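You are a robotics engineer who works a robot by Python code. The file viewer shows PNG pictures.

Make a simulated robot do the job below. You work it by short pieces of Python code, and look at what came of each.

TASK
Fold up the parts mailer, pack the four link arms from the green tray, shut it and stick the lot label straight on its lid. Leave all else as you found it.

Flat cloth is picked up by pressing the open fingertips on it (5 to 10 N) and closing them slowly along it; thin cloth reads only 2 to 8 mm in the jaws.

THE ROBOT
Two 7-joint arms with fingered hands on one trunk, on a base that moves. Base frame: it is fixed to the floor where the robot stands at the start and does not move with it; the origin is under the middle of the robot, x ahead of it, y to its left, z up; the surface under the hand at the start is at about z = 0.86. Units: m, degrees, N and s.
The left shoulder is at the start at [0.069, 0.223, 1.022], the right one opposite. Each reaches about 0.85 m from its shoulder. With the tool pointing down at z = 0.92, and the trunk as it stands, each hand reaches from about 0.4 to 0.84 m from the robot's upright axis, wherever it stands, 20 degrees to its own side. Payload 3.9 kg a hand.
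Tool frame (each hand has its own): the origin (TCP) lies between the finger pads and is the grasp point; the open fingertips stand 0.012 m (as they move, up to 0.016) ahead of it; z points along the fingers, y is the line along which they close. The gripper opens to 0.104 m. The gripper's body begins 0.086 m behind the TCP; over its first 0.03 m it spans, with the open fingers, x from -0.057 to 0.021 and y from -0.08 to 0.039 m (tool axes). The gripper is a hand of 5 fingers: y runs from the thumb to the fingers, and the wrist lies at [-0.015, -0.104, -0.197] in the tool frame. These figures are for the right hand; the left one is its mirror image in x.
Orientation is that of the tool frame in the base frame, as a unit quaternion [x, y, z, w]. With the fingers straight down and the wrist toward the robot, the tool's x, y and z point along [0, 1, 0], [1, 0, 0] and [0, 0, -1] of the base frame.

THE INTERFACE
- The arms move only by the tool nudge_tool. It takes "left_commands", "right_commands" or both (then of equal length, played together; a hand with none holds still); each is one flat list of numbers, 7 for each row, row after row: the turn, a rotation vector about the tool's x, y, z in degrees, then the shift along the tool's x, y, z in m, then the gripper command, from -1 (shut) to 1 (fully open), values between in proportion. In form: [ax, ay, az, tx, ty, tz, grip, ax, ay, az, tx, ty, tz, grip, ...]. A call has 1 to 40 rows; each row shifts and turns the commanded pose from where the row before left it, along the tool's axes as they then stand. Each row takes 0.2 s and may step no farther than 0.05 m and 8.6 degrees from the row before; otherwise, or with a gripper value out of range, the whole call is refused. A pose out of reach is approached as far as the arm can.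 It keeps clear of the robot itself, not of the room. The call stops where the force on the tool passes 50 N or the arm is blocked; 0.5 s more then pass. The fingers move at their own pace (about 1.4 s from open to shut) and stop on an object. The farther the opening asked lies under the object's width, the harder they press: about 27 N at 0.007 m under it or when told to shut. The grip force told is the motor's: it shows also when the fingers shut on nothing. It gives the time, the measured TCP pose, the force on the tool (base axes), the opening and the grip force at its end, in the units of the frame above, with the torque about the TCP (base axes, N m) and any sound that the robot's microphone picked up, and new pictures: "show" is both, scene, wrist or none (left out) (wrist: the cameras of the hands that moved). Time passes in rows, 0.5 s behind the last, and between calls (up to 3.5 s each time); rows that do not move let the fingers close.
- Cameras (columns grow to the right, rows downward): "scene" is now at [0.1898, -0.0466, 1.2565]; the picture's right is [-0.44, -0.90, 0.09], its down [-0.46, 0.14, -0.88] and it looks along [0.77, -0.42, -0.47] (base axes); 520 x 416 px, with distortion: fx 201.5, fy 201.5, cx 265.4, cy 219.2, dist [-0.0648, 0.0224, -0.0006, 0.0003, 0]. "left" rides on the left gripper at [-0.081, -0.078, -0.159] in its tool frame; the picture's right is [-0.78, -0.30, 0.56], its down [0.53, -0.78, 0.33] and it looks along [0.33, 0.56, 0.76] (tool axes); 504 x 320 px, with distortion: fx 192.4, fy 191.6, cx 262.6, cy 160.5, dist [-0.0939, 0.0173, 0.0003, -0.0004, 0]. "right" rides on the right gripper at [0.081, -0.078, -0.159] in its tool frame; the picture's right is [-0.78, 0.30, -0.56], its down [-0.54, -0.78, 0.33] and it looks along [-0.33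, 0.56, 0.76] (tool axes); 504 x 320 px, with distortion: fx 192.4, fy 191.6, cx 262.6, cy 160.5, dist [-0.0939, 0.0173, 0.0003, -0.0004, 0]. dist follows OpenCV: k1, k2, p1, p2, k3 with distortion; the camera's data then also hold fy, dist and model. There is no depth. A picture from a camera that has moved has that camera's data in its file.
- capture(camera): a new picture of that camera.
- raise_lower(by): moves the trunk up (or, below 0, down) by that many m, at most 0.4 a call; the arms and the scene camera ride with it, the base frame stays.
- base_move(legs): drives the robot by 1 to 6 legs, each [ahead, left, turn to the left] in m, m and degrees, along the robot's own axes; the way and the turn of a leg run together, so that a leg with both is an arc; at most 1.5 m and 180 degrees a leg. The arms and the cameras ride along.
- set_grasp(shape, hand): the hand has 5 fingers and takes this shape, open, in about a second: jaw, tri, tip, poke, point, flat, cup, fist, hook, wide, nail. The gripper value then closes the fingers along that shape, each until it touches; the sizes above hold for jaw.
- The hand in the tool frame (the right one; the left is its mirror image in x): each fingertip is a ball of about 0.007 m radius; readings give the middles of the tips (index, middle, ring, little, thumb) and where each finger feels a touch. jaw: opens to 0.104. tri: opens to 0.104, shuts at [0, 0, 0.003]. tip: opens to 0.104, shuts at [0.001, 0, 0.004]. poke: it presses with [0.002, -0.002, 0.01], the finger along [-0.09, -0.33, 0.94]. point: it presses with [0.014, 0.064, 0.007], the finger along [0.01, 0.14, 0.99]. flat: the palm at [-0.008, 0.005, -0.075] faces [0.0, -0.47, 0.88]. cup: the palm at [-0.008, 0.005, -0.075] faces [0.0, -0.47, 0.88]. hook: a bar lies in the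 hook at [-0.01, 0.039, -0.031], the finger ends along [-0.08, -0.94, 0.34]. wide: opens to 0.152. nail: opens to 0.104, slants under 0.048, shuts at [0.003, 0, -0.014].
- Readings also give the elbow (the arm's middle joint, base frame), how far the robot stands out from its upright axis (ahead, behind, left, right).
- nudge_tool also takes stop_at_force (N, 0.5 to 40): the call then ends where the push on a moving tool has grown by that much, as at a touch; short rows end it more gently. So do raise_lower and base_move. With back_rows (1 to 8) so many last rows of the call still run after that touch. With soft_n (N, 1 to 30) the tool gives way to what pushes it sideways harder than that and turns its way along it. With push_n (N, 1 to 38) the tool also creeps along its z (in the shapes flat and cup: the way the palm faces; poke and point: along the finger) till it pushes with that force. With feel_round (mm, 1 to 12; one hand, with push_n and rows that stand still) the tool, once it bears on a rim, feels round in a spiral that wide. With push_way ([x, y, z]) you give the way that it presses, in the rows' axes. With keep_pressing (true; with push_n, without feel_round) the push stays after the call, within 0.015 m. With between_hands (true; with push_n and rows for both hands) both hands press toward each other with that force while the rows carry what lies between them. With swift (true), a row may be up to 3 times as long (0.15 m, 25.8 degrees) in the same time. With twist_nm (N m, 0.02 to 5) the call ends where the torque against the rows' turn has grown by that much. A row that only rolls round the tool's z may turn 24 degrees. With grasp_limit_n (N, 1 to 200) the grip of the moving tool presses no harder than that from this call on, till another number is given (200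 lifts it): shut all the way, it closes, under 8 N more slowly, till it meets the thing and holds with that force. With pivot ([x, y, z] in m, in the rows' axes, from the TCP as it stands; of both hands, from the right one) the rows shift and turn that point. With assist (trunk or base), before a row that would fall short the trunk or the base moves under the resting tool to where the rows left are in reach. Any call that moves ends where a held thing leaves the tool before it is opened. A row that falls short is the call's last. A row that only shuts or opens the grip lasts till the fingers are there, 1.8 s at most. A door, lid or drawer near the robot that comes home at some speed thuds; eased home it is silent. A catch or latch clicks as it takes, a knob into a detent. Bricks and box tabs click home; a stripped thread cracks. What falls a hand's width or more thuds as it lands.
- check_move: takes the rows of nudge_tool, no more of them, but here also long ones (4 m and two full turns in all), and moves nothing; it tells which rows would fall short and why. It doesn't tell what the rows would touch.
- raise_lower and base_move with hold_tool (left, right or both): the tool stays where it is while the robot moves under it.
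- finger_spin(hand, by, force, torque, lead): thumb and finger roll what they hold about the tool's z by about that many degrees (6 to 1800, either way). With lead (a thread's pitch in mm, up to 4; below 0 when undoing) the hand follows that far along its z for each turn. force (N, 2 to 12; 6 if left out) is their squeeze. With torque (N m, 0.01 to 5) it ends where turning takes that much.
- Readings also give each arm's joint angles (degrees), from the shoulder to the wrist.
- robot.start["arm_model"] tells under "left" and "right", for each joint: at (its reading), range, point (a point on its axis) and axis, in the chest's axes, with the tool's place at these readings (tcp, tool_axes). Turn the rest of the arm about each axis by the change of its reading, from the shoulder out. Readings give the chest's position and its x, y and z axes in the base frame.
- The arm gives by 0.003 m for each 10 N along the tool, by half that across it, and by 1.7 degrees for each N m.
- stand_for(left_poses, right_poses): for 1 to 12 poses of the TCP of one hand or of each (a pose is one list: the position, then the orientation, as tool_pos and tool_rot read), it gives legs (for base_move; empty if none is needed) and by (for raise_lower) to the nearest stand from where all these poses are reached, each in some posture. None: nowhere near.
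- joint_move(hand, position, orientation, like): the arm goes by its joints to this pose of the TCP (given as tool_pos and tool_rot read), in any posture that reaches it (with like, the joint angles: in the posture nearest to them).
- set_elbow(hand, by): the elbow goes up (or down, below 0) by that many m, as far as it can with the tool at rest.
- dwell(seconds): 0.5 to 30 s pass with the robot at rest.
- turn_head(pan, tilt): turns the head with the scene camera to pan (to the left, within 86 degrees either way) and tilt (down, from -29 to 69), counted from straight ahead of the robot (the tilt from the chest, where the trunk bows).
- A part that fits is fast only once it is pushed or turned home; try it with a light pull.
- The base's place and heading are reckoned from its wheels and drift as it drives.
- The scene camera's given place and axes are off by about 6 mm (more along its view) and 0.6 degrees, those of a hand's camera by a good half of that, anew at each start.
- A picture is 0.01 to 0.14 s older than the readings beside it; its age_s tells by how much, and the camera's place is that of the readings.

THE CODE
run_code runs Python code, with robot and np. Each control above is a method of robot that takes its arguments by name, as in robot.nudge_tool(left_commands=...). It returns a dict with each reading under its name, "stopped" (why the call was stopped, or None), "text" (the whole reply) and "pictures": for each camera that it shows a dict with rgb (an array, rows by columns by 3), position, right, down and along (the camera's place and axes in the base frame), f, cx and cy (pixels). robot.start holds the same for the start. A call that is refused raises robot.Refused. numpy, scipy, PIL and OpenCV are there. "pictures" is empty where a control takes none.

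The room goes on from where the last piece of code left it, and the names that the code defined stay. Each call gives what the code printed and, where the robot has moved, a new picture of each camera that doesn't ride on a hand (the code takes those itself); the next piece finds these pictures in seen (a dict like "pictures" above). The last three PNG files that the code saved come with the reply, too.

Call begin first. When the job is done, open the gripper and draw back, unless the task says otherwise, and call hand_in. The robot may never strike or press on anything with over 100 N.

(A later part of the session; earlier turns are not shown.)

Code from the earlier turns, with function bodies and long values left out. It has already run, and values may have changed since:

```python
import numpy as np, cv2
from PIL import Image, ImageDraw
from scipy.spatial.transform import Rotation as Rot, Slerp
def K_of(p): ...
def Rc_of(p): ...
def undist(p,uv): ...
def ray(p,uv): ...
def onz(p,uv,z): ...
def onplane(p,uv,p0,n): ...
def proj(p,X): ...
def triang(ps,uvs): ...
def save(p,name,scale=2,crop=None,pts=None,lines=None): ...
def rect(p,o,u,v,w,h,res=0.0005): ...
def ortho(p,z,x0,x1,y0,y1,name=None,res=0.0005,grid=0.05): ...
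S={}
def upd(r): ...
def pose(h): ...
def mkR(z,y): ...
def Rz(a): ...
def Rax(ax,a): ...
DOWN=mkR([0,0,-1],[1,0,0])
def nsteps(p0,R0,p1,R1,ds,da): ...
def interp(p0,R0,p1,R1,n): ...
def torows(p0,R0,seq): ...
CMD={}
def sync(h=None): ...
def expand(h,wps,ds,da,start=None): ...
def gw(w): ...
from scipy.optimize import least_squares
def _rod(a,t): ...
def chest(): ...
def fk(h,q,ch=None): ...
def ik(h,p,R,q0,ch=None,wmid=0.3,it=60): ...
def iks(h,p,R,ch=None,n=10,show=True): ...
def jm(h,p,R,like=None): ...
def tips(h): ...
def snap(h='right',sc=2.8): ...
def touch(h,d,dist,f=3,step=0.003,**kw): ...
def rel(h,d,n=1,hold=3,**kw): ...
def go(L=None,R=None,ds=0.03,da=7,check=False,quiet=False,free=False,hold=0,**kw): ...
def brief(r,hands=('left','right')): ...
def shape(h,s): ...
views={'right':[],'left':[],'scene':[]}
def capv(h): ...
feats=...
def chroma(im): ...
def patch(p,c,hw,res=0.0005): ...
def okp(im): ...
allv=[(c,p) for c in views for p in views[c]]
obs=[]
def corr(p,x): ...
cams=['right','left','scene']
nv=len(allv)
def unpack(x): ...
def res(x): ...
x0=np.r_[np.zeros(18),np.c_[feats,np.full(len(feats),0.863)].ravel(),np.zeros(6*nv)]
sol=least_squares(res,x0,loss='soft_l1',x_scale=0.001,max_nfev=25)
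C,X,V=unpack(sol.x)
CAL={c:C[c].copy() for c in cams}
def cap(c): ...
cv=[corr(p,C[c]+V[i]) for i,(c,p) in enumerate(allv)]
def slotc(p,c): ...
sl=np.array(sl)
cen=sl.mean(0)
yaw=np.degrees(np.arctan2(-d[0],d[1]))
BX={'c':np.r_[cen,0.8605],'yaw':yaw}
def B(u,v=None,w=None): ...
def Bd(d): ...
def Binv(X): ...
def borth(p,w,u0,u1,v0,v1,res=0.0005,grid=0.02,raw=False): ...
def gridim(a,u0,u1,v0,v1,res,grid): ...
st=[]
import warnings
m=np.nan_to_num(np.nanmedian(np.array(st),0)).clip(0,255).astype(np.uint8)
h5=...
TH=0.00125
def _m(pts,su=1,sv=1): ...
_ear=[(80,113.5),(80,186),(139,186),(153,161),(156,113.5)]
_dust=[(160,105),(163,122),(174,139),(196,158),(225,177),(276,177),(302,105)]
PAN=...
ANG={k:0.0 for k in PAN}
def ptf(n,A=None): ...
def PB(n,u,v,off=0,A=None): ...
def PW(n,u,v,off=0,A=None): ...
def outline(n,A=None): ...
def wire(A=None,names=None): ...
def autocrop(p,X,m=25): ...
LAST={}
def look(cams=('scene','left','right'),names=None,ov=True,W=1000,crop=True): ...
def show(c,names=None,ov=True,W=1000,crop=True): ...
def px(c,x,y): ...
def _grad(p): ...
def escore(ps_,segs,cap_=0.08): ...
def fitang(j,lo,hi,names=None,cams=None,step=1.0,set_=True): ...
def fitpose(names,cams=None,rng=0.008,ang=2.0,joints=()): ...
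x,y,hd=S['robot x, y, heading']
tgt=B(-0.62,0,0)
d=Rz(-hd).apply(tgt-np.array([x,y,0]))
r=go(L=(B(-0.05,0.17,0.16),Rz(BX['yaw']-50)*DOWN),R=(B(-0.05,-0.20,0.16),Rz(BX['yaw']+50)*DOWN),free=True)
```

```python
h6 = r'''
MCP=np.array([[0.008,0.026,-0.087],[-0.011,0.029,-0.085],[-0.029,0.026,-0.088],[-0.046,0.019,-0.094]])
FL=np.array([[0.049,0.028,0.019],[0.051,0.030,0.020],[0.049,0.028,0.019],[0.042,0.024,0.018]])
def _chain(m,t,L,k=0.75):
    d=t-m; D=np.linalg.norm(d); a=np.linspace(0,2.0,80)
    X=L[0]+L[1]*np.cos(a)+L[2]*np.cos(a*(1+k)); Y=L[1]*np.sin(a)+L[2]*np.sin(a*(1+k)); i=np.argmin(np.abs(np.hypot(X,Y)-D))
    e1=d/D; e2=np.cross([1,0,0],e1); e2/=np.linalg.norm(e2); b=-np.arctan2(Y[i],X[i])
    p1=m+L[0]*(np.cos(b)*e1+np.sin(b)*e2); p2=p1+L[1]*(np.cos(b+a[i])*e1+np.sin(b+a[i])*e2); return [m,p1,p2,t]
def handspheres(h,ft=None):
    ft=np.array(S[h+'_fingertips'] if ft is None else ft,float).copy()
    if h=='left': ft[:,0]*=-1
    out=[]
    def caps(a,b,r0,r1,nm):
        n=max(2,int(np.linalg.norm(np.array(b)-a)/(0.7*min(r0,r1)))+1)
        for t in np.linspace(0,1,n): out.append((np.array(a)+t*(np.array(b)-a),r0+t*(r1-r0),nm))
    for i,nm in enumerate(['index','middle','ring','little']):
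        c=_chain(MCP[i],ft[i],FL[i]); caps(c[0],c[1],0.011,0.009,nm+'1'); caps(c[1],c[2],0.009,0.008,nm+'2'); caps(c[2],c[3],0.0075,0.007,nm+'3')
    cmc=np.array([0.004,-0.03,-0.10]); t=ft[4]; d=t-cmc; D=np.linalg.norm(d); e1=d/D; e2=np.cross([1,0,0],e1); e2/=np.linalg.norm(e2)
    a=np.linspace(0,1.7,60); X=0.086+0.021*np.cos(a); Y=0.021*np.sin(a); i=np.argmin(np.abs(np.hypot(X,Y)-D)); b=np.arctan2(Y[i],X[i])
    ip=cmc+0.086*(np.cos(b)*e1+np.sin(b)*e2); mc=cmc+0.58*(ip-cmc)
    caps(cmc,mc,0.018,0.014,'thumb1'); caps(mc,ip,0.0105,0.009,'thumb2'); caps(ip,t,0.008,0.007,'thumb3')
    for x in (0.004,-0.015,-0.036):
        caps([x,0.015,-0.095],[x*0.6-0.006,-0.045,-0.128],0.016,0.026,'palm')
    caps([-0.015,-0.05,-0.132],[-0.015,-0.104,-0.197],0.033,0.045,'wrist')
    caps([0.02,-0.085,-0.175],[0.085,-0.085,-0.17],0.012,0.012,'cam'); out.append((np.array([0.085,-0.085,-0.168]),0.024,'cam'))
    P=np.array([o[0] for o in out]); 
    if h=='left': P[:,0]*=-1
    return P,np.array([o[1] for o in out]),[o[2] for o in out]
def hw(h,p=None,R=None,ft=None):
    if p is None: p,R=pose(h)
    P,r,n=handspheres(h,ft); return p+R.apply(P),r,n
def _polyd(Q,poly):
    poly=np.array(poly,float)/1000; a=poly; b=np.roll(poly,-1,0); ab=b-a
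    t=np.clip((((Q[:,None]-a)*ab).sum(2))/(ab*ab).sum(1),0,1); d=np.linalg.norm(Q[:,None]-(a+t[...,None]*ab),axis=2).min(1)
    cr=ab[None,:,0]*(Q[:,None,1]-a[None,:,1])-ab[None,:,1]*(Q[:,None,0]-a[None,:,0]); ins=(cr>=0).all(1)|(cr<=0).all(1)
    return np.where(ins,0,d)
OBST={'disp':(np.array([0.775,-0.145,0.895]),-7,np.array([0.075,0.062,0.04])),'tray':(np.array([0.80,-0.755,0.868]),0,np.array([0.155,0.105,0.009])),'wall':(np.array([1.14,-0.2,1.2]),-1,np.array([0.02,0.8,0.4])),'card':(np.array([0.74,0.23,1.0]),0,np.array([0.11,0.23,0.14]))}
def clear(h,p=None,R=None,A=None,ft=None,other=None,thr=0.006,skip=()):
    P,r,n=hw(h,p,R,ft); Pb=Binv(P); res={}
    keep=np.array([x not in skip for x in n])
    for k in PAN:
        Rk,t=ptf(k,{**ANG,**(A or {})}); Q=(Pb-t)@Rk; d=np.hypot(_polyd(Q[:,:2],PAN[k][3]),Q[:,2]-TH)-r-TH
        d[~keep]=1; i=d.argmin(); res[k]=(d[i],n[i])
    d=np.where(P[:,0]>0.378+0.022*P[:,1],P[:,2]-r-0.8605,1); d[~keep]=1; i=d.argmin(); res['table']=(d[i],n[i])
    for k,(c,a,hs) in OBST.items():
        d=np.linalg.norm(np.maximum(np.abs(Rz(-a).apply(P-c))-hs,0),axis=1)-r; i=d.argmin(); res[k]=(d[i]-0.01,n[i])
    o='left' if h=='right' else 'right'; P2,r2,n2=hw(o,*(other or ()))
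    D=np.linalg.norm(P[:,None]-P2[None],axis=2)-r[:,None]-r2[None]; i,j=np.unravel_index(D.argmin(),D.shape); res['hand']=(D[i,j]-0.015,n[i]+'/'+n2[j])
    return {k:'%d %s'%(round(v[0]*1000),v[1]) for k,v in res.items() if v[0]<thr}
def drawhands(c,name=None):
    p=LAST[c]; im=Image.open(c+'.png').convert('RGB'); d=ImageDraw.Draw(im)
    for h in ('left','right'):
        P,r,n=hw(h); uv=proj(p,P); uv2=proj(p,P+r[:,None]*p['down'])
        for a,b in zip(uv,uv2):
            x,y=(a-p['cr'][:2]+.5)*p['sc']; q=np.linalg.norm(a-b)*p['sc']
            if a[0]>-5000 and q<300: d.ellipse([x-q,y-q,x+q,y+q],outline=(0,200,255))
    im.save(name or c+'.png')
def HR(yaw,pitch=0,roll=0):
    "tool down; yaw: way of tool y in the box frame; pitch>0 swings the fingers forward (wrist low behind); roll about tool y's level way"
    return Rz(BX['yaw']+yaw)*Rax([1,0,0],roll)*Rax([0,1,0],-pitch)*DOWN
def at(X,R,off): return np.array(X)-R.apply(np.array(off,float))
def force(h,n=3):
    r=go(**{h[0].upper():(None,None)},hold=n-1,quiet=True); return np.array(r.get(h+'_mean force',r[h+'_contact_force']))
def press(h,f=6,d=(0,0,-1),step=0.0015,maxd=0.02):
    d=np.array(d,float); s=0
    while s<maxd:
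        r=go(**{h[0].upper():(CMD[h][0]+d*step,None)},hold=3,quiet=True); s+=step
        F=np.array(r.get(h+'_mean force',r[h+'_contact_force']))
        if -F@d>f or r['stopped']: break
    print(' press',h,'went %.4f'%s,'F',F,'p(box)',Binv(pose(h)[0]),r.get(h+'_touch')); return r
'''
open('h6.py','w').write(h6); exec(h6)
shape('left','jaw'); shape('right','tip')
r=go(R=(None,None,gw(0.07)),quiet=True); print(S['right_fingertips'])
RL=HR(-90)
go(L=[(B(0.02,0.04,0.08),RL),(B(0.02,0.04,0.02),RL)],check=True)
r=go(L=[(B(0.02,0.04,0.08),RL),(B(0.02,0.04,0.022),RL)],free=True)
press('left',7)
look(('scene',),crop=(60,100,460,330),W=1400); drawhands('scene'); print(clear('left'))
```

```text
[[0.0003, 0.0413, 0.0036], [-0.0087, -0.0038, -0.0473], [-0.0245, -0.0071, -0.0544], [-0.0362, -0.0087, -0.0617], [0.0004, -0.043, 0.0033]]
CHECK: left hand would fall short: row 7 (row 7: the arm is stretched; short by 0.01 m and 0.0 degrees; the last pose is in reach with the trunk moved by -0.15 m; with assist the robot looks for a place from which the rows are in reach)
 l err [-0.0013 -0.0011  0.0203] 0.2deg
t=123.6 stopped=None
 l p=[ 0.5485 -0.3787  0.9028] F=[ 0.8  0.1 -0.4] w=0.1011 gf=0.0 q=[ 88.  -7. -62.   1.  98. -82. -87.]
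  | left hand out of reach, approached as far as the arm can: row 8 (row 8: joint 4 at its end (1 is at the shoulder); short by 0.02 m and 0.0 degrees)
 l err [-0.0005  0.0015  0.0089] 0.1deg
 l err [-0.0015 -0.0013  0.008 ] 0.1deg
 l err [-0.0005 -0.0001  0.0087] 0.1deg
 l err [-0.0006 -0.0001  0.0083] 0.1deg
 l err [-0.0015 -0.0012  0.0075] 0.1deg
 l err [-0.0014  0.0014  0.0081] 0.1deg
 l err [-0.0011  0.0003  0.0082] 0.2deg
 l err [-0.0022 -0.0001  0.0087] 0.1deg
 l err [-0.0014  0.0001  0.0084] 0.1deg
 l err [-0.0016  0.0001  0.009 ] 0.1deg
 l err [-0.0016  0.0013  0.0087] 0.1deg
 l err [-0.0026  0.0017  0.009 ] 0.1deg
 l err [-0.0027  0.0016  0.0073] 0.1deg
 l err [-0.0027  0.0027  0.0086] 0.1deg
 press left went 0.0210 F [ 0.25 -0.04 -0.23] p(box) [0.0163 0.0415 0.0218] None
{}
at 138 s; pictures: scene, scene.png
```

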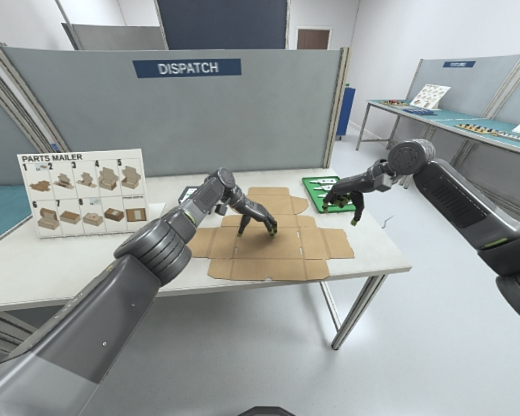

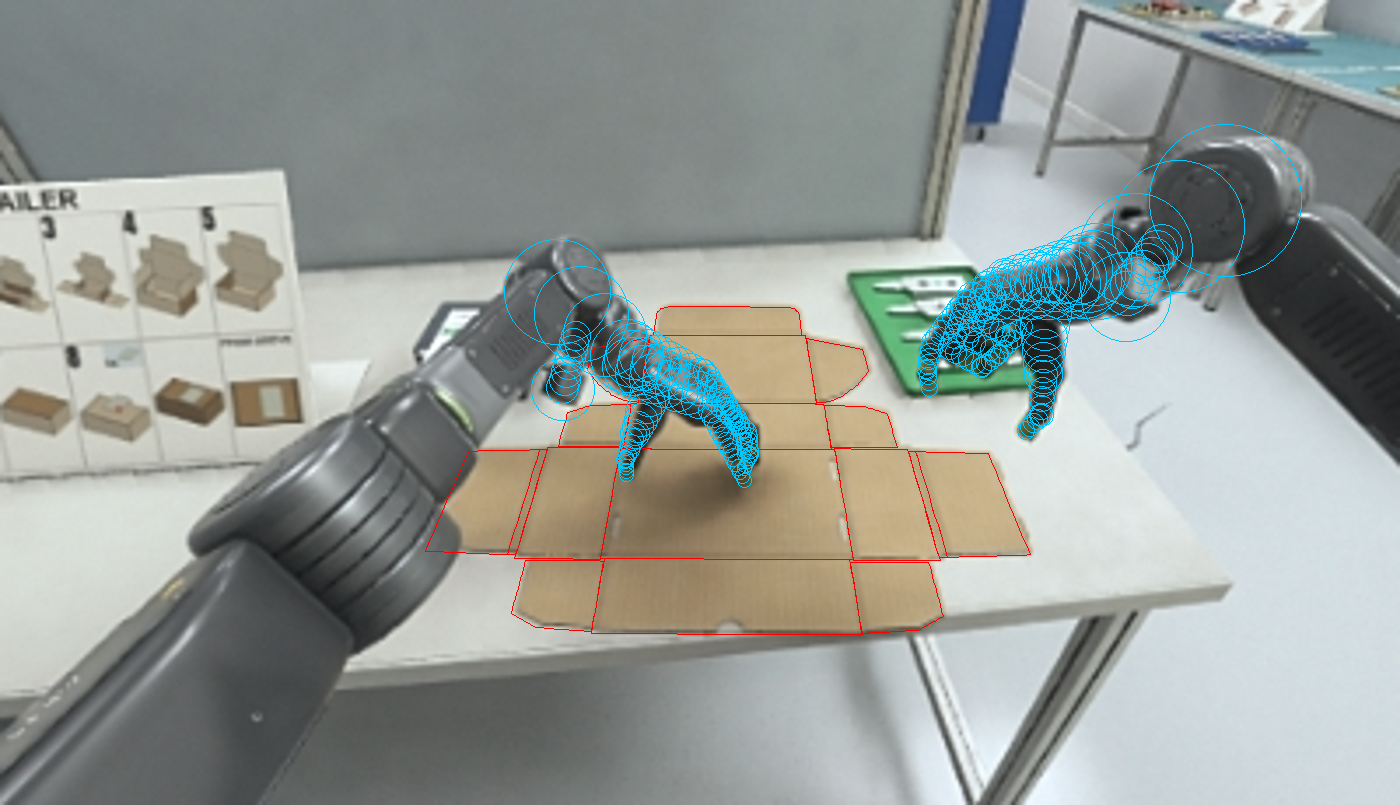

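```python
_go=go
def go(L=None,R=None,check=False,pre=True,**kw):
    if check: return _go(L,R,check=True,**kw)
    if pre:
        out={}
        for h,w in (('left',L),('right',R)):
            if w is not None:
                s=expand(h,[w] if isinstance(w,tuple) else w,0.03,7)
                if len(s)>40: s=[s[int(round(i))] for i in np.linspace(0,len(s)-1,40)]
                if len(s)>1: out[h]=s
        if out:
            n=max(len(s) for s in out.values())
            c=robot.check_move(**{h+'_commands':torows(*CMD[h],s+[s[-1]]*(n-len(s))) for h,s in out.items()})
            if 'fall short' in c['text']: raise RuntimeError(' / '.join(l for l in c['text'].split('\n') if 'fingertips' not in l))
    return _go(L,R,**kw)
def drive(u,v,yaw=0):
    x,y,hd=S['robot x, y, heading']; d=Rz(-hd).apply(B(u,v,0)-np.array([x,y,0])); legs=[[float(d[0]),float(d[1]),0]]
    if abs(BX['yaw']+yaw-hd)>1.5: legs.append([0,0,float(BX['yaw']+yaw-hd)])
    r=upd(robot.base_move(legs=legs)); sync(); print(' drove',r['stopped'],S['robot x, y, heading'],Binv(np.r_[S['robot x, y, heading'][:2],0.86]))
sync()
r=go(L=(B(-0.07,0.08,0.12),HR(-70)),free=True)
drive(-0.55,0)
r=upd(robot.raise_lower(by=-0.04)); sync(); print(S['chest position'],Binv(S['chest position']))
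r=go(L=[(B(0.0,0.04,0.10),HR(-85))],free=True)
look(); fitpose(list(PAN))
iks('left',B(0.02,0.04,0.014),HR(-90),n=0)
th=np.array(S['right_fingertips'][4])
for yaw,pt in [(30,45),(30,60),(45,60),(20,50)]:
    R=HR(yaw,pt); print(yaw,pt); iks('right',at(B(-0.158,-0.10,-0.012),R,th),R,n=0)
```

```text
l err [-0.0012 -0.0004 -0.0008] 0.3deg
t=140.7 stopped=None
 l p=[ 0.4656 -0.325   0.9797] F=[ 0.1 -0.5  0.4] w=0.1011 gf=0.1 q=[ 77.  30. -59.  82.  88. -76. -24.]
 drove None [-0.0203, -0.3329, -8.8] [-0.5503 -0.0012 -0.0005]
[-0.0197, -0.3319, 1.113] [-0.5499 -0.0001  0.2525]
 l err [ 0.0014  0.0004 -0.0023] 0.2deg
t=145.1 stopped=None
 l p=[ 0.5314 -0.3742  0.9582] F=[ 0.2 -0.7  0. ] w=0.1011 gf=0.0 q=[ 76.  18. -45.  75.  83. -91. -37.]
 pose [ 0.5224 -0.4188  0.8605] -8.59 moved [-1.6 -4.7] 0.03 score 0.79 {}
left [ 78.  19. -64.  65.  95. -76. -51.] margin 39 elbow [ 0.37 -0.07  1.03]
30 45
right [ -0.  35. -23. 139.   7. -35.  23.] margin 5 elbow [-0.05 -0.73  0.84]
30 60
right [-13.  28. -16. 134.  12. -10.   8.] margin 10 elbow [-0.11 -0.69  0.83]
45 60
right [  2.  52. -30. 129.  63.   6. -22.] margin 15 elbow [-0.05 -0.81  0.9 ]
20 50
right [ -6.  27. -25. 140. -18. -35.  34.] margin 4 elbow [-0.08 -0.69  0.82]
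at 145 s; pictures: scene, scene.png, left.png, right.png
```

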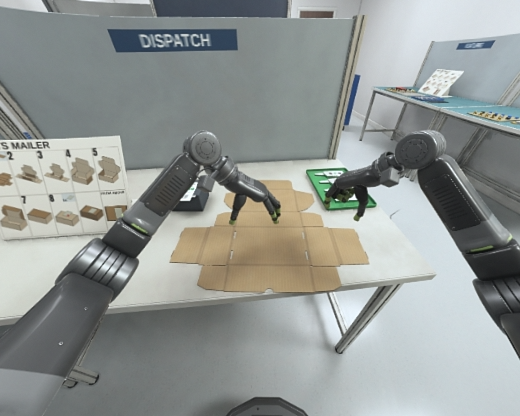

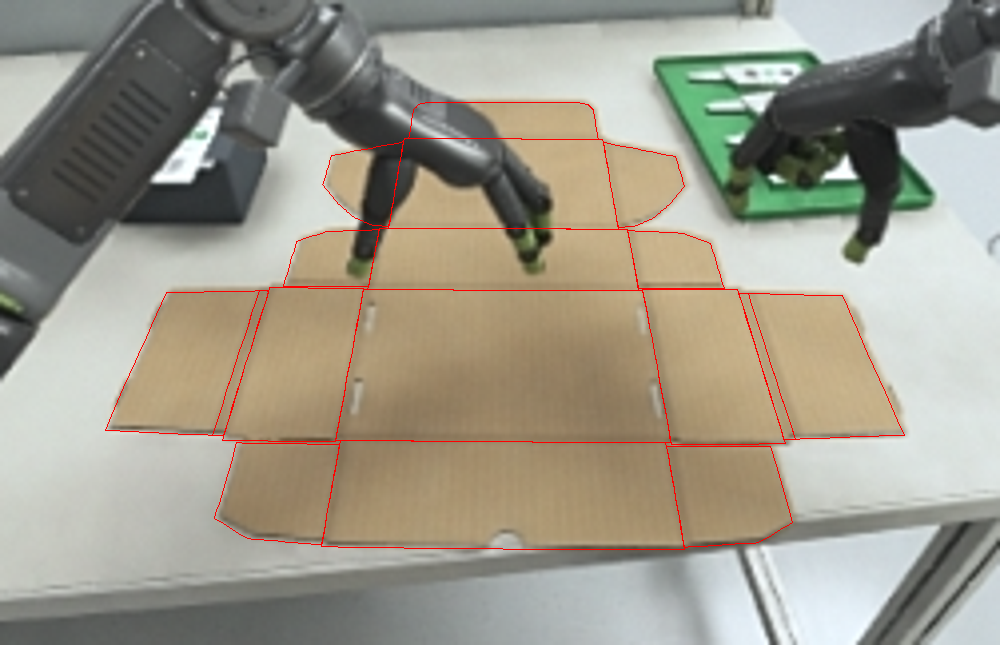

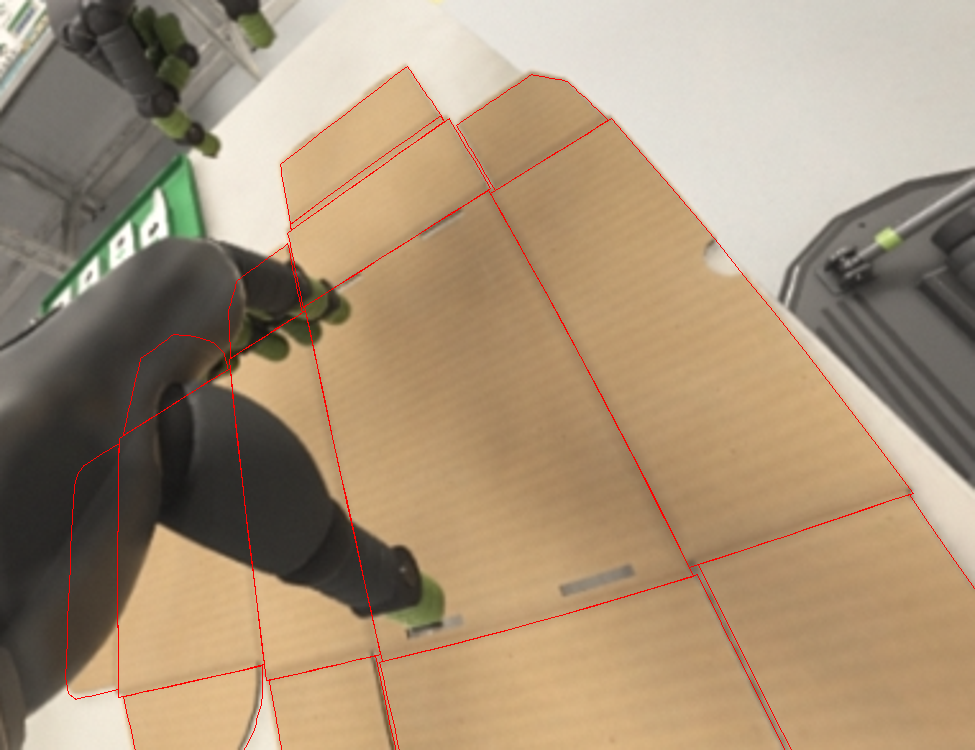

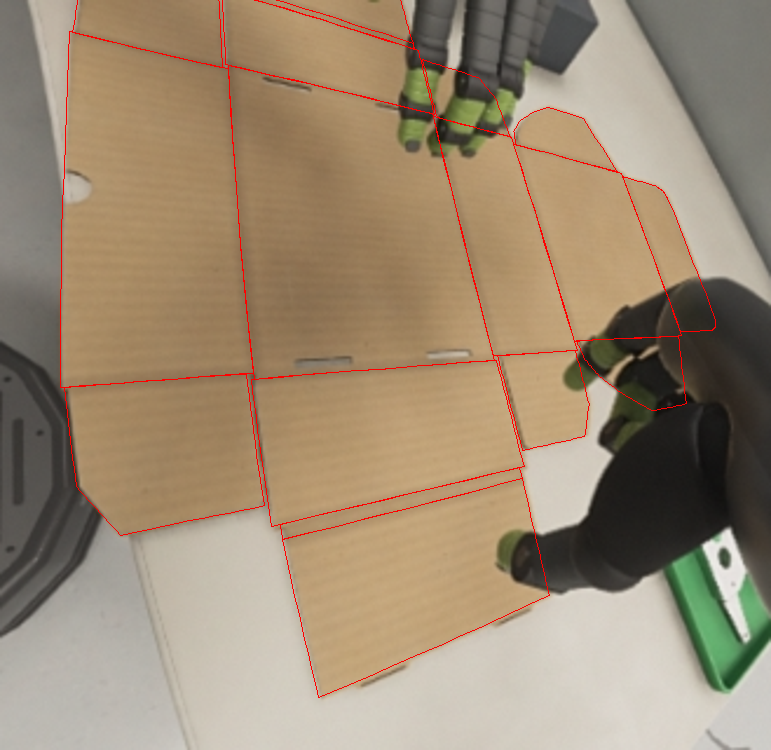

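```python
r=go(L=[(B(0.02,0.035,0.02),HR(-90))],free=True)
press('left',7)
th=np.array(S['right_fingertips'][4])
R0=HR(40,55)
w=[(at(B(-0.19,-0.14,0.10),R0,th),R0),(at(B(-0.185,-0.115,-0.014),R0,th),R0)]
for p_,R_ in w: print(clear('right',p_,R_))
print(clear('right',at(B(-0.160,-0.098,-0.014),R0,th),R0))
r=go(R=w,free=True)
look(crop=False,W=1200)
```

```text
l err [-0.0006 -0.0022 -0.0025] 0.2deg
t=146.2 stopped=None
 l p=[ 0.5468 -0.3894  0.878 ] F=[ 0.2 -0.3  0.5] w=0.1011 gf=0.1 q=[ 71.  14. -47.  65.  81. -86. -51.]
 l err [ 0.0019 -0.0009  0.0043] 0.9deg
 press left went 0.0105 F [0.46 2.1  7.65] p(box) [0.0218 0.0331 0.0123] [None, [0.0091, 0.0625, 0.0122], None, None, None]
{}
{}
{}
Traceback (most recent call last):
  File "code23", line 9, in <module>
    r=go(R=w,free=True)
  File "code22", line 15, in go
    if 'fall short' in c['text']: raise RuntimeError(' / '.join(l for l in c['text'].split('\n') if 'fingertips' not in l))
                                  ^^^^^^^^^^^^^^^^^^^^^^^^^^^^^^^^^^^^^^^^^^^^^^^^^^^^^^^^^^^^^^^^^^^^^^^^^^^^^^^^^^^^^^^^^
RuntimeError: right hand would fall short: row 7, 8 (row 7: joint 4 at its end (1 is at the shoulder); short by 0.005 m and 1.0 degrees; another posture of the arm reaches the last pose; with assist the robot looks for a place from which the rows are in reach)
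at 153 s; pictures: scene
```

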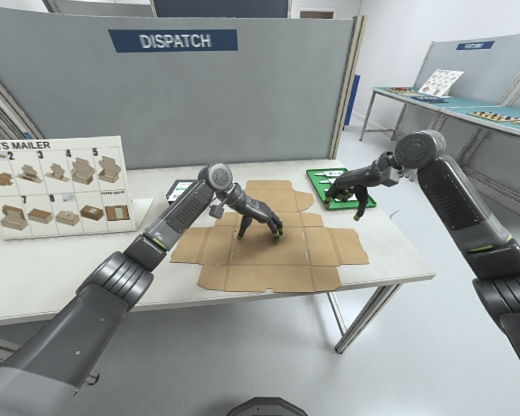

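```python
R0=HR(50,55)
w=[(at(B(-0.16,-0.17,0.06),HR(50,35),th),HR(50,35)),(at(B(-0.18,-0.125,0.02),R0,th),R0),(at(B(-0.18,-0.115,-0.014),R0,th),R0)]
for p_,R_ in w: print(clear('right',p_,R_))
print(clear('right',at(B(-0.160,-0.098,-0.014),R0,th),R0))
r=go(R=w,free=True)
look(crop=False,W=1200)
```

```text
{}
{}
{}
{}
 r err [ 0.0013  0.0003 -0.0013] 0.1deg
t=155.6 stopped=None
 r p=[ 0.3453 -0.4911  0.8823] F=[-0.3 -0.7  0.1] w=0.0678 gf=0.0 q=[ -9.  41. -10. 131.  98. -19. -59.]
  | left_touch: [-, [0.0096, 0.0622, 0.0109], -, -, -]
at 156 s; pictures: scene, scene.png, left.png, right.png
```

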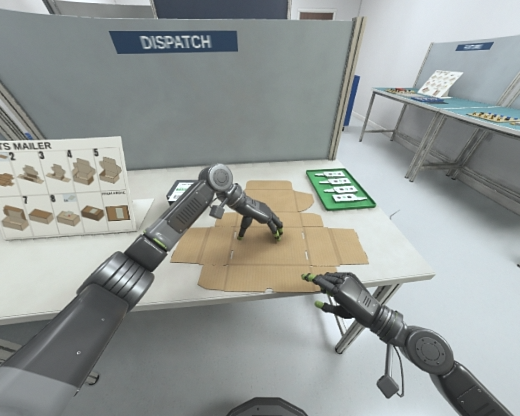

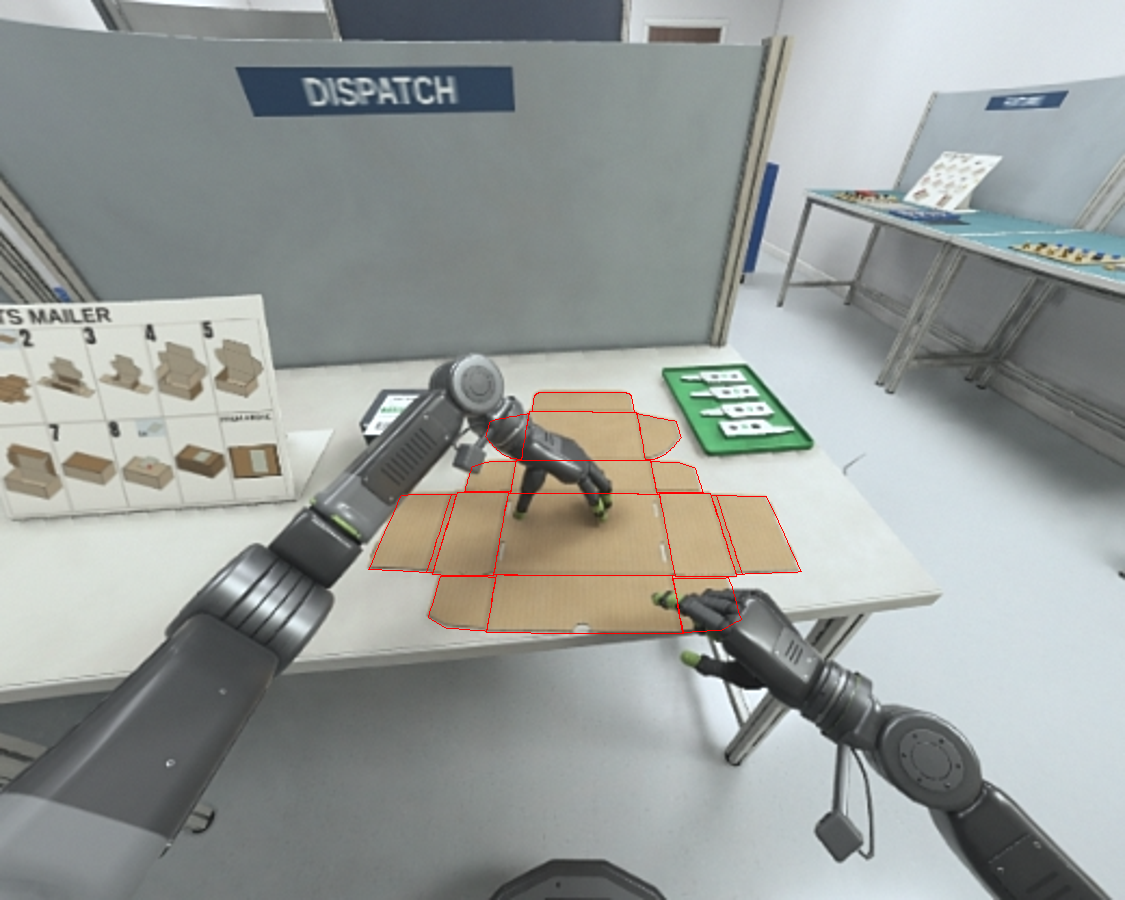

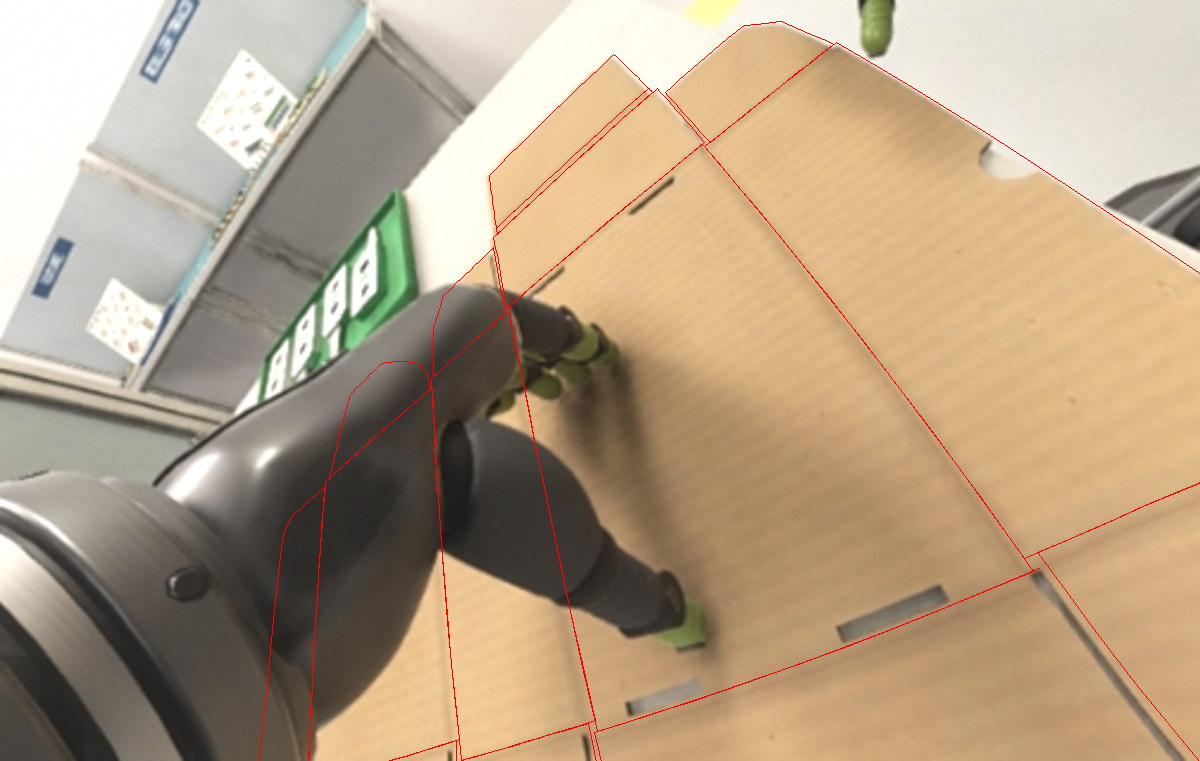

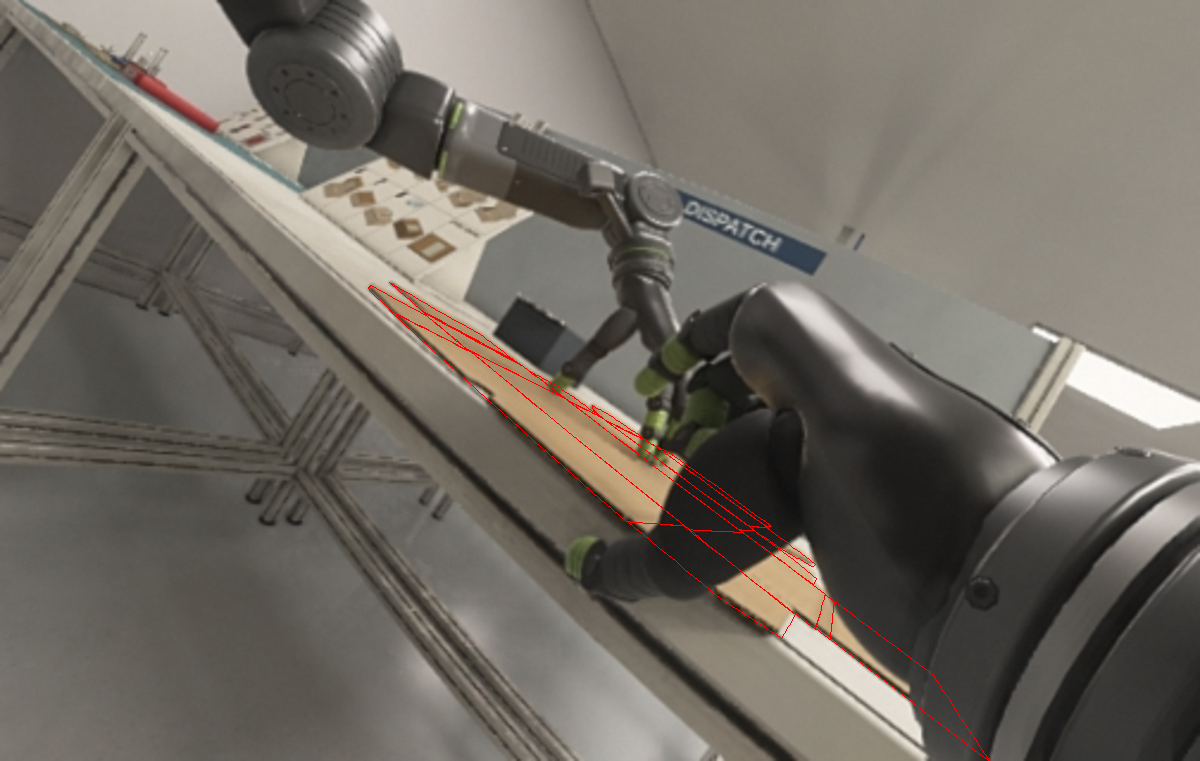

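```python
def tch(h):
    t=S.get(h+'_touch'); return t
_upd=upd
def upd(r):
    for h in ('left','right'): S.pop(h+'_touch',None); S.pop(h+'_mean force',None)
    return _upd(r)
def rep(h,tag=''):
    print(tag,h[0],'tcp',np.round(Binv(pose(h)[0])*1000),'F(box)',np.round(Rz(-BX['yaw']).apply(S.get(h+'_mean force',S[h+'_contact_force'])),1),'idx',np.round(Binv(tips(h)[0])*1000),'th',np.round(Binv(tips(h)[4])*1000),'touch',[ 'imrlt'[i] for i,t in enumerate(S.get(h+'_touch') or []) if t is not None])
r=go(R=(at(B(-0.160,-0.095,-0.014),R0,th),R0),ds=0.005,hold=3,quiet=True); rep('right')
r=go(R=(at(B(-0.159,-0.095,-0.004),R0,th),R0),ds=0.003,hold=3,quiet=True); rep('right')
r=go(R=(at(B(-0.155,-0.092,0.007),R0,th),R0),ds=0.003,hold=3,quiet=True); rep('right')
R1=HR(40,52)
r=go(R=(at(PW('F',-151,-90,-8.3,{'F':20}),R1,th),R1),ds=0.003,hold=4,quiet=True); rep('right')
R1=HR(30,48)
r=go(R=(at(PW('F',-149,-90,-8.3,{'F':32}),R1,th),R1),ds=0.003,hold=4,quiet=True); rep('right'); rep('left')
look(); fitang('F',0,60,['F','FL','FR']); [show(c) for c in LAST]
```

```text
r tcp [-144.  -78.   24.] F(box) [0.8 0.2 0.1] idx [-127.  -58.   56.] th [-159.  -95.  -13.] touch []
 r tcp [-146.  -80.   33.] F(box) [-0.9 -0.2 -1. ] idx [-128.  -59.   65.] th [-160.  -96.   -5.] touch ['t']
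 r tcp [-142.  -76.   46.] F(box) [-2.8 -1.6 -2. ] idx [-124.  -56.   79.] th [-157.  -94.   10.] touch ['t']
 r tcp [-131.  -77.   56.] F(box) [-2.4 -1.  -2.5] idx [-109.  -58.   87.] th [-152.  -89.   20.] touch ['t']
 r tcp [-120.  -78.   69.] F(box) [-3.5 -1.3 -2.6] idx [-94. -62.  98.] th [-145.  -89.   35.] touch ['t']
 l tcp [21. 34. 14.] F(box) [ 1.8  1.5 10.6] idx [ 16. -25.  12.] th [20. 90. 12.] touch ['m', 't']
 fit F [(36.0, 0.37), (6.0, 0.34), (26.0, 0.26)]
at 169 s; pictures: scene, scene.png, left.png, right.png
```

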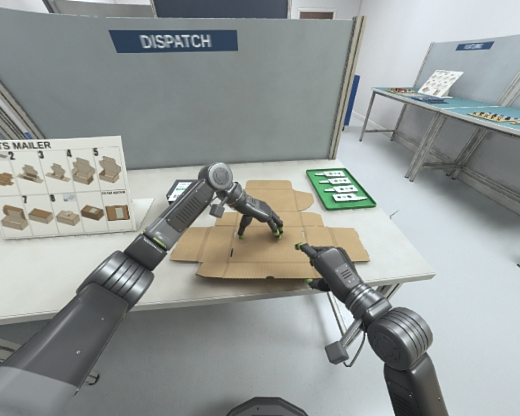

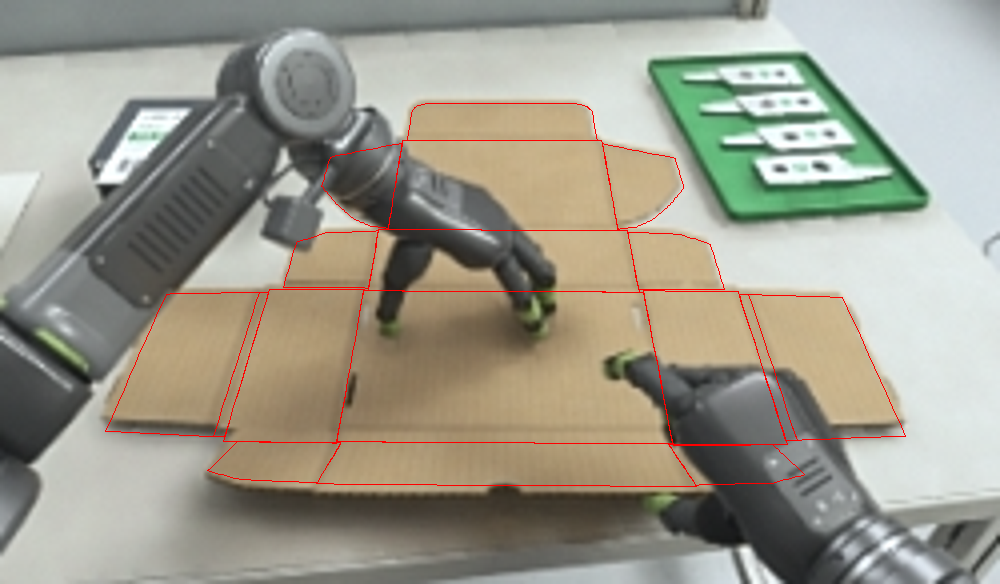

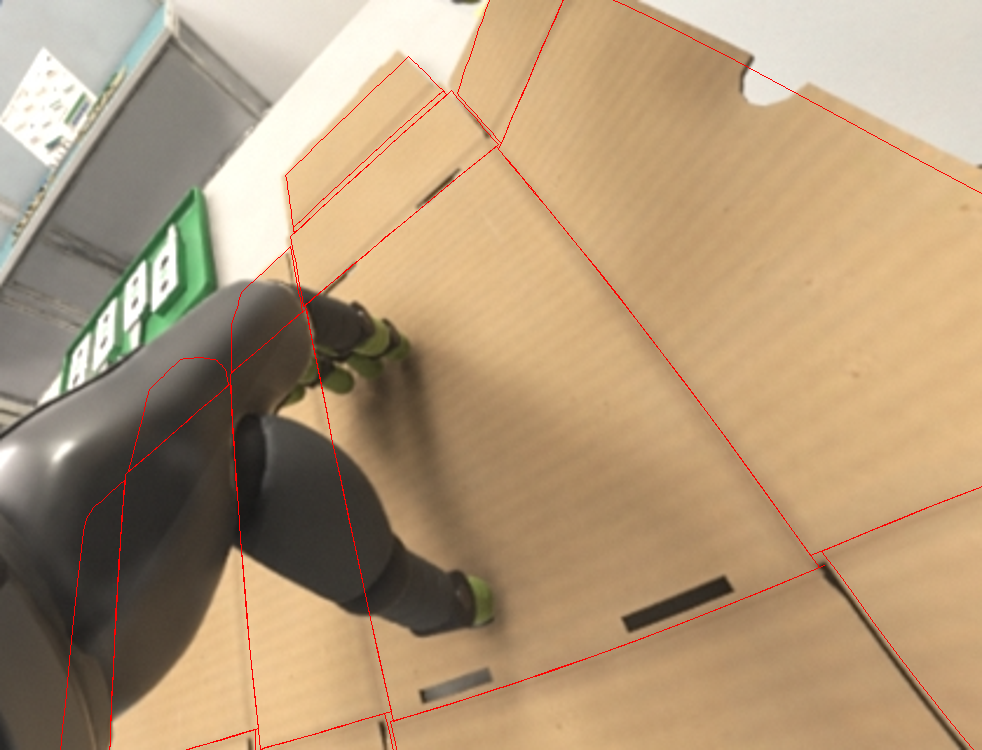

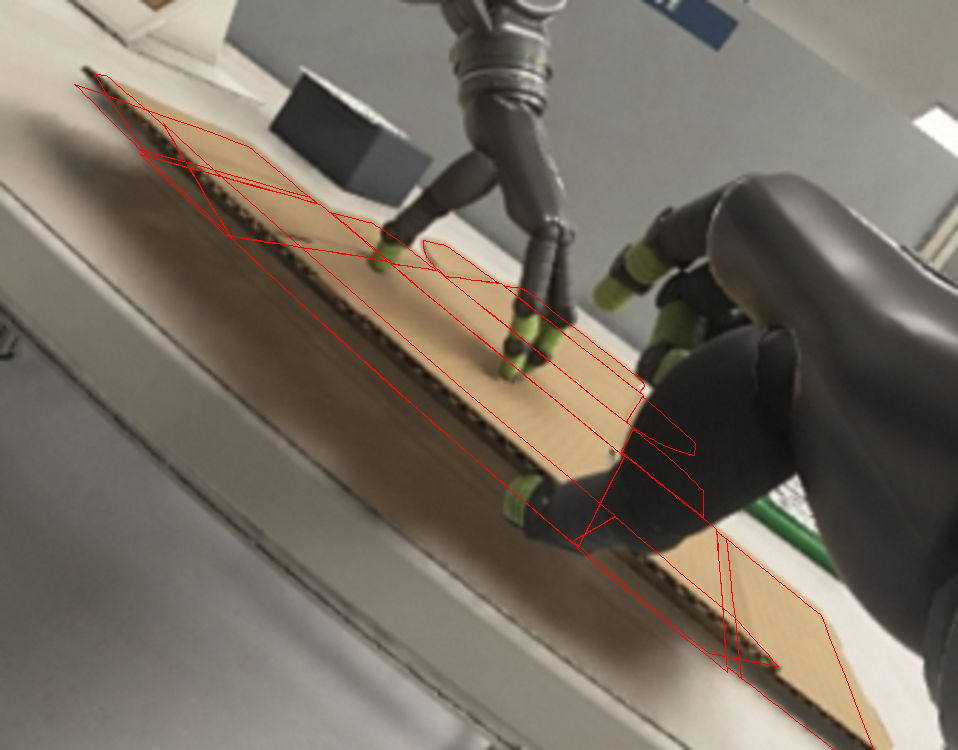

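```python
R1=HR(40,52)
r=go(R=[(at(PW('F',-151,-90,-8.3,{'F':18}),R1,th),R1),(at(B(-0.160,-0.092,0.0),R0,th),R0),(at(B(-0.163,-0.092,-0.012),R0,th),R0)],ds=0.004,hold=3,quiet=True); rep('right'); rep('left')
r=go(L=(CMD['left'][0]+[0,0,0.03],None),ds=0.006,free=True,quiet=True)
look(); fitpose(['base','SL','SR','IL','IR','K','lid']); fitang('F',0,60,['F','FL','FR']); [show(c) for c in LAST]
```

```text
r tcp [-148.  -76.   26.] F(box) [-0.4  0.3  0.3] idx [-130.  -56.   58.] th [-162.  -94.  -11.] touch []
 l tcp [21. 33. 13.] F(box) [1.  0.9 6.8] idx [ 16. -26.  10.] th [21. 92. 11.] touch ['m']
 pose [ 0.5239 -0.4201  0.8605] -8.28 moved [ 1.5 -1.3] 0.31 score 0.65 {}
 fit F [(13.0, 0.84), (54.0, 0.59), (0.0, 0.5)]
at 179 s; pictures: scene, scene.png, left.png, right.png
```

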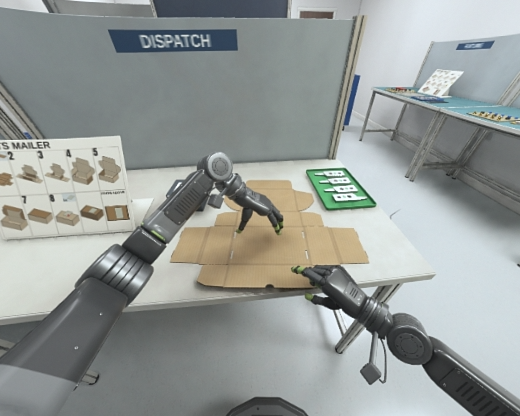

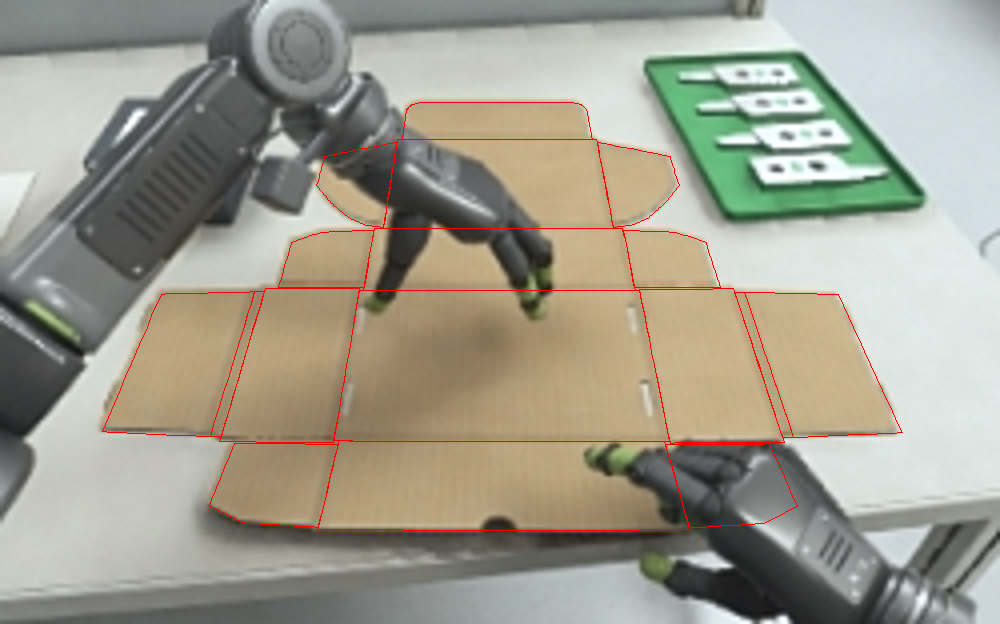

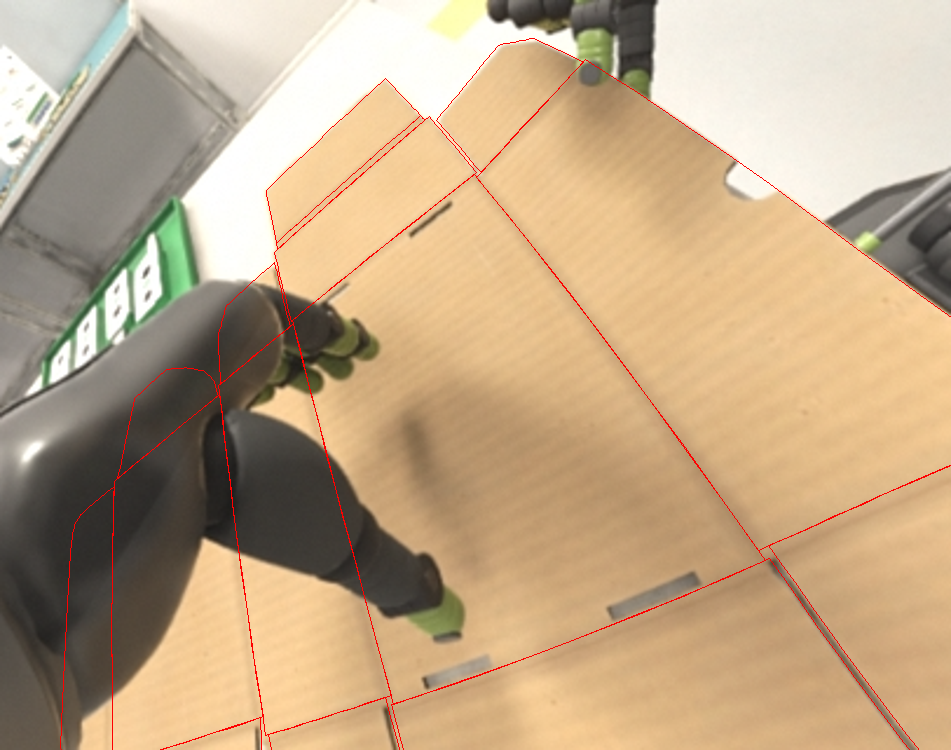

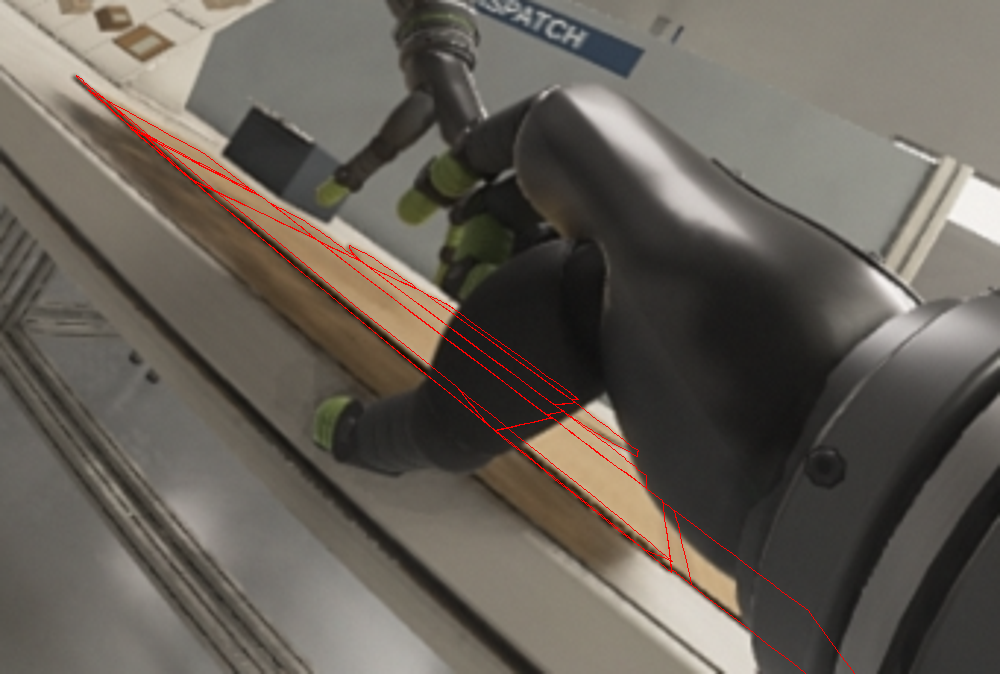

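```python
r=go(L=(CMD['left'][0]+[0,0,0.01],None),quiet=True)
shape('left','tip'); print(S['left_fingertips'])
r=go(L=[(B(-0.02,0.035,0.04),HR(-90,0,-15)),(B(-0.02,0.035,0.016),HR(-90,0,-15))],free=True,ds=0.01,quiet=True)
press('left',12); rep('left')
def Rf(a): return HR(np.interp(a,[0,30,90],[50,30,12]),np.interp(a,[0,30,90,130],[55,48,15,5]))
def wp(a,off=-8.3,r=-149): return (at(PW('F',r,-90,off,{'F':a}),Rf(a),th),Rf(a))
for a in (13,30,60,90,110,125): print(a,clear('right',*wp(a),A={'F':a}),clear('left',A={'F':a}))
```

```text
[[0.0001, 0.0589, 0.0019], [0.0097, -0.004, -0.0416], [0.0252, -0.009, -0.0504], [0.0369, -0.0092, -0.0565], [0.0007, -0.0587, 0.0017]]
 l err [ 0.0006 -0.0008  0.0049] 0.3deg
 l err [-0.0011 -0.0008  0.0061] 0.4deg
 l err [-0.0009 -0.0008  0.0075] 0.7deg
 press left went 0.0120 F [ 0.64 -0.22 13.98] p(box) [-0.0206  0.034   0.0108] [[0.0038, 0.0561, 0.0093], None, None, None, [0.0053, -0.0629, 0.0082]]
 l tcp [-21.  34.  11.] F(box) [ 0.7 -0.1 14. ] idx [-22. -18.   7.] th [-21.  91.   9.] touch ['i', 't']
13 {'F': '-2 thumb3', 'FR': '5 thumb2'} {'base': '-2 index3', 'table': '0 index3'}
30 {'F': '0 thumb3'} {'base': '-2 index3', 'table': '0 index3'}
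60 {'F': '0 thumb3'} {'base': '-2 index3', 'table': '0 index3'}
90 {'F': '0 thumb3'} {'base': '-2 index3', 'table': '0 index3'}
110 {'F': '1 thumb3'} {'base': '-2 index3', 'table': '0 index3'}
125 {'F': '1 thumb3'} {'base': '-2 index3', 'table': '0 index3'}
at 197 s; pictures: scene
```

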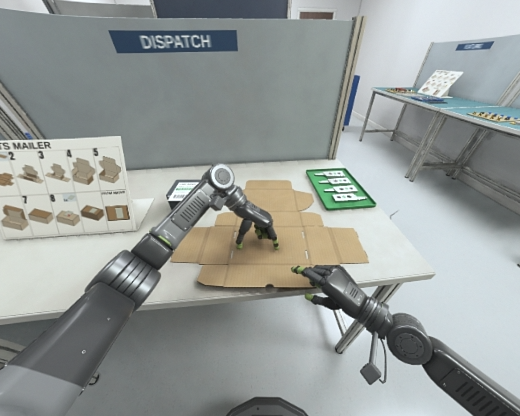

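```python
r=go(R=[(at(B(-0.162,-0.092,0.006),R0,th),R0),wp(13,r=-151)],ds=0.004,quiet=True)
for seg in ([20,30,40],[50,60,70],[80,90,100]):
    r=go(R=[wp(a) for a in seg],ds=0.004,da=3,hold=4,quiet=True); rep('right',str(seg[-1])); rep('left')
look(('scene','left')); LAST.pop('right',None); fitang('F',80,120,['F','FL','FR'])
r=go(R=[wp(a) for a in (90,80,70,60,50)],ds=0.005,da=4,hold=4,quiet=True); rep('right')
look(); fitang('F',40,110,['F','FL','FR']); [show(c) for c in LAST]
```

```text
40 r tcp [-111.  -78.   74.] F(box) [-1.5 -1.6 -3.7] idx [-82. -63. 100.] th [-138.  -90.   43.] touch ['t']
 l tcp [-19.  33.  11.] F(box) [ 1.6 -0.5 13.5] idx [-22. -18.   7.] th [-20.  90.  10.] touch ['i', 't']
70 r tcp [-74. -79.  90.] F(box) [-2.5 -1.  -2.2] idx [-36. -67. 106.] th [-109.  -87.   69.] touch ['t']
 l tcp [-19.  34.  11.] F(box) [ 1.1 -0.6 14. ] idx [-21. -17.   8.] th [-20.  91.   9.] touch ['i', 't']
100 r tcp [-31. -82.  88.] F(box) [-2.6  0.3 -0.7] idx [ 10. -73.  94.] th [-72. -87.  76.] touch ['t']
 l tcp [-19.  34.  11.] F(box) [ 1.4 -1.4 14.1] idx [-21. -18.   8.] th [-20.  90.  10.] touch ['i', 't']
 fit F [(97.0, 0.78), (84.0, 0.26), (120.0, 0.23)]
 r tcp [-99. -76.  80.] F(box) [-0.1 -0.2  0. ] idx [-66. -62. 103.] th [-128.  -90.   52.] touch []
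 fit F [(70.0, 0.41), (40.0, 0.25), (99.0, 0.23)]
at 222 s; pictures: scene, scene.png, left.png, right.png
```

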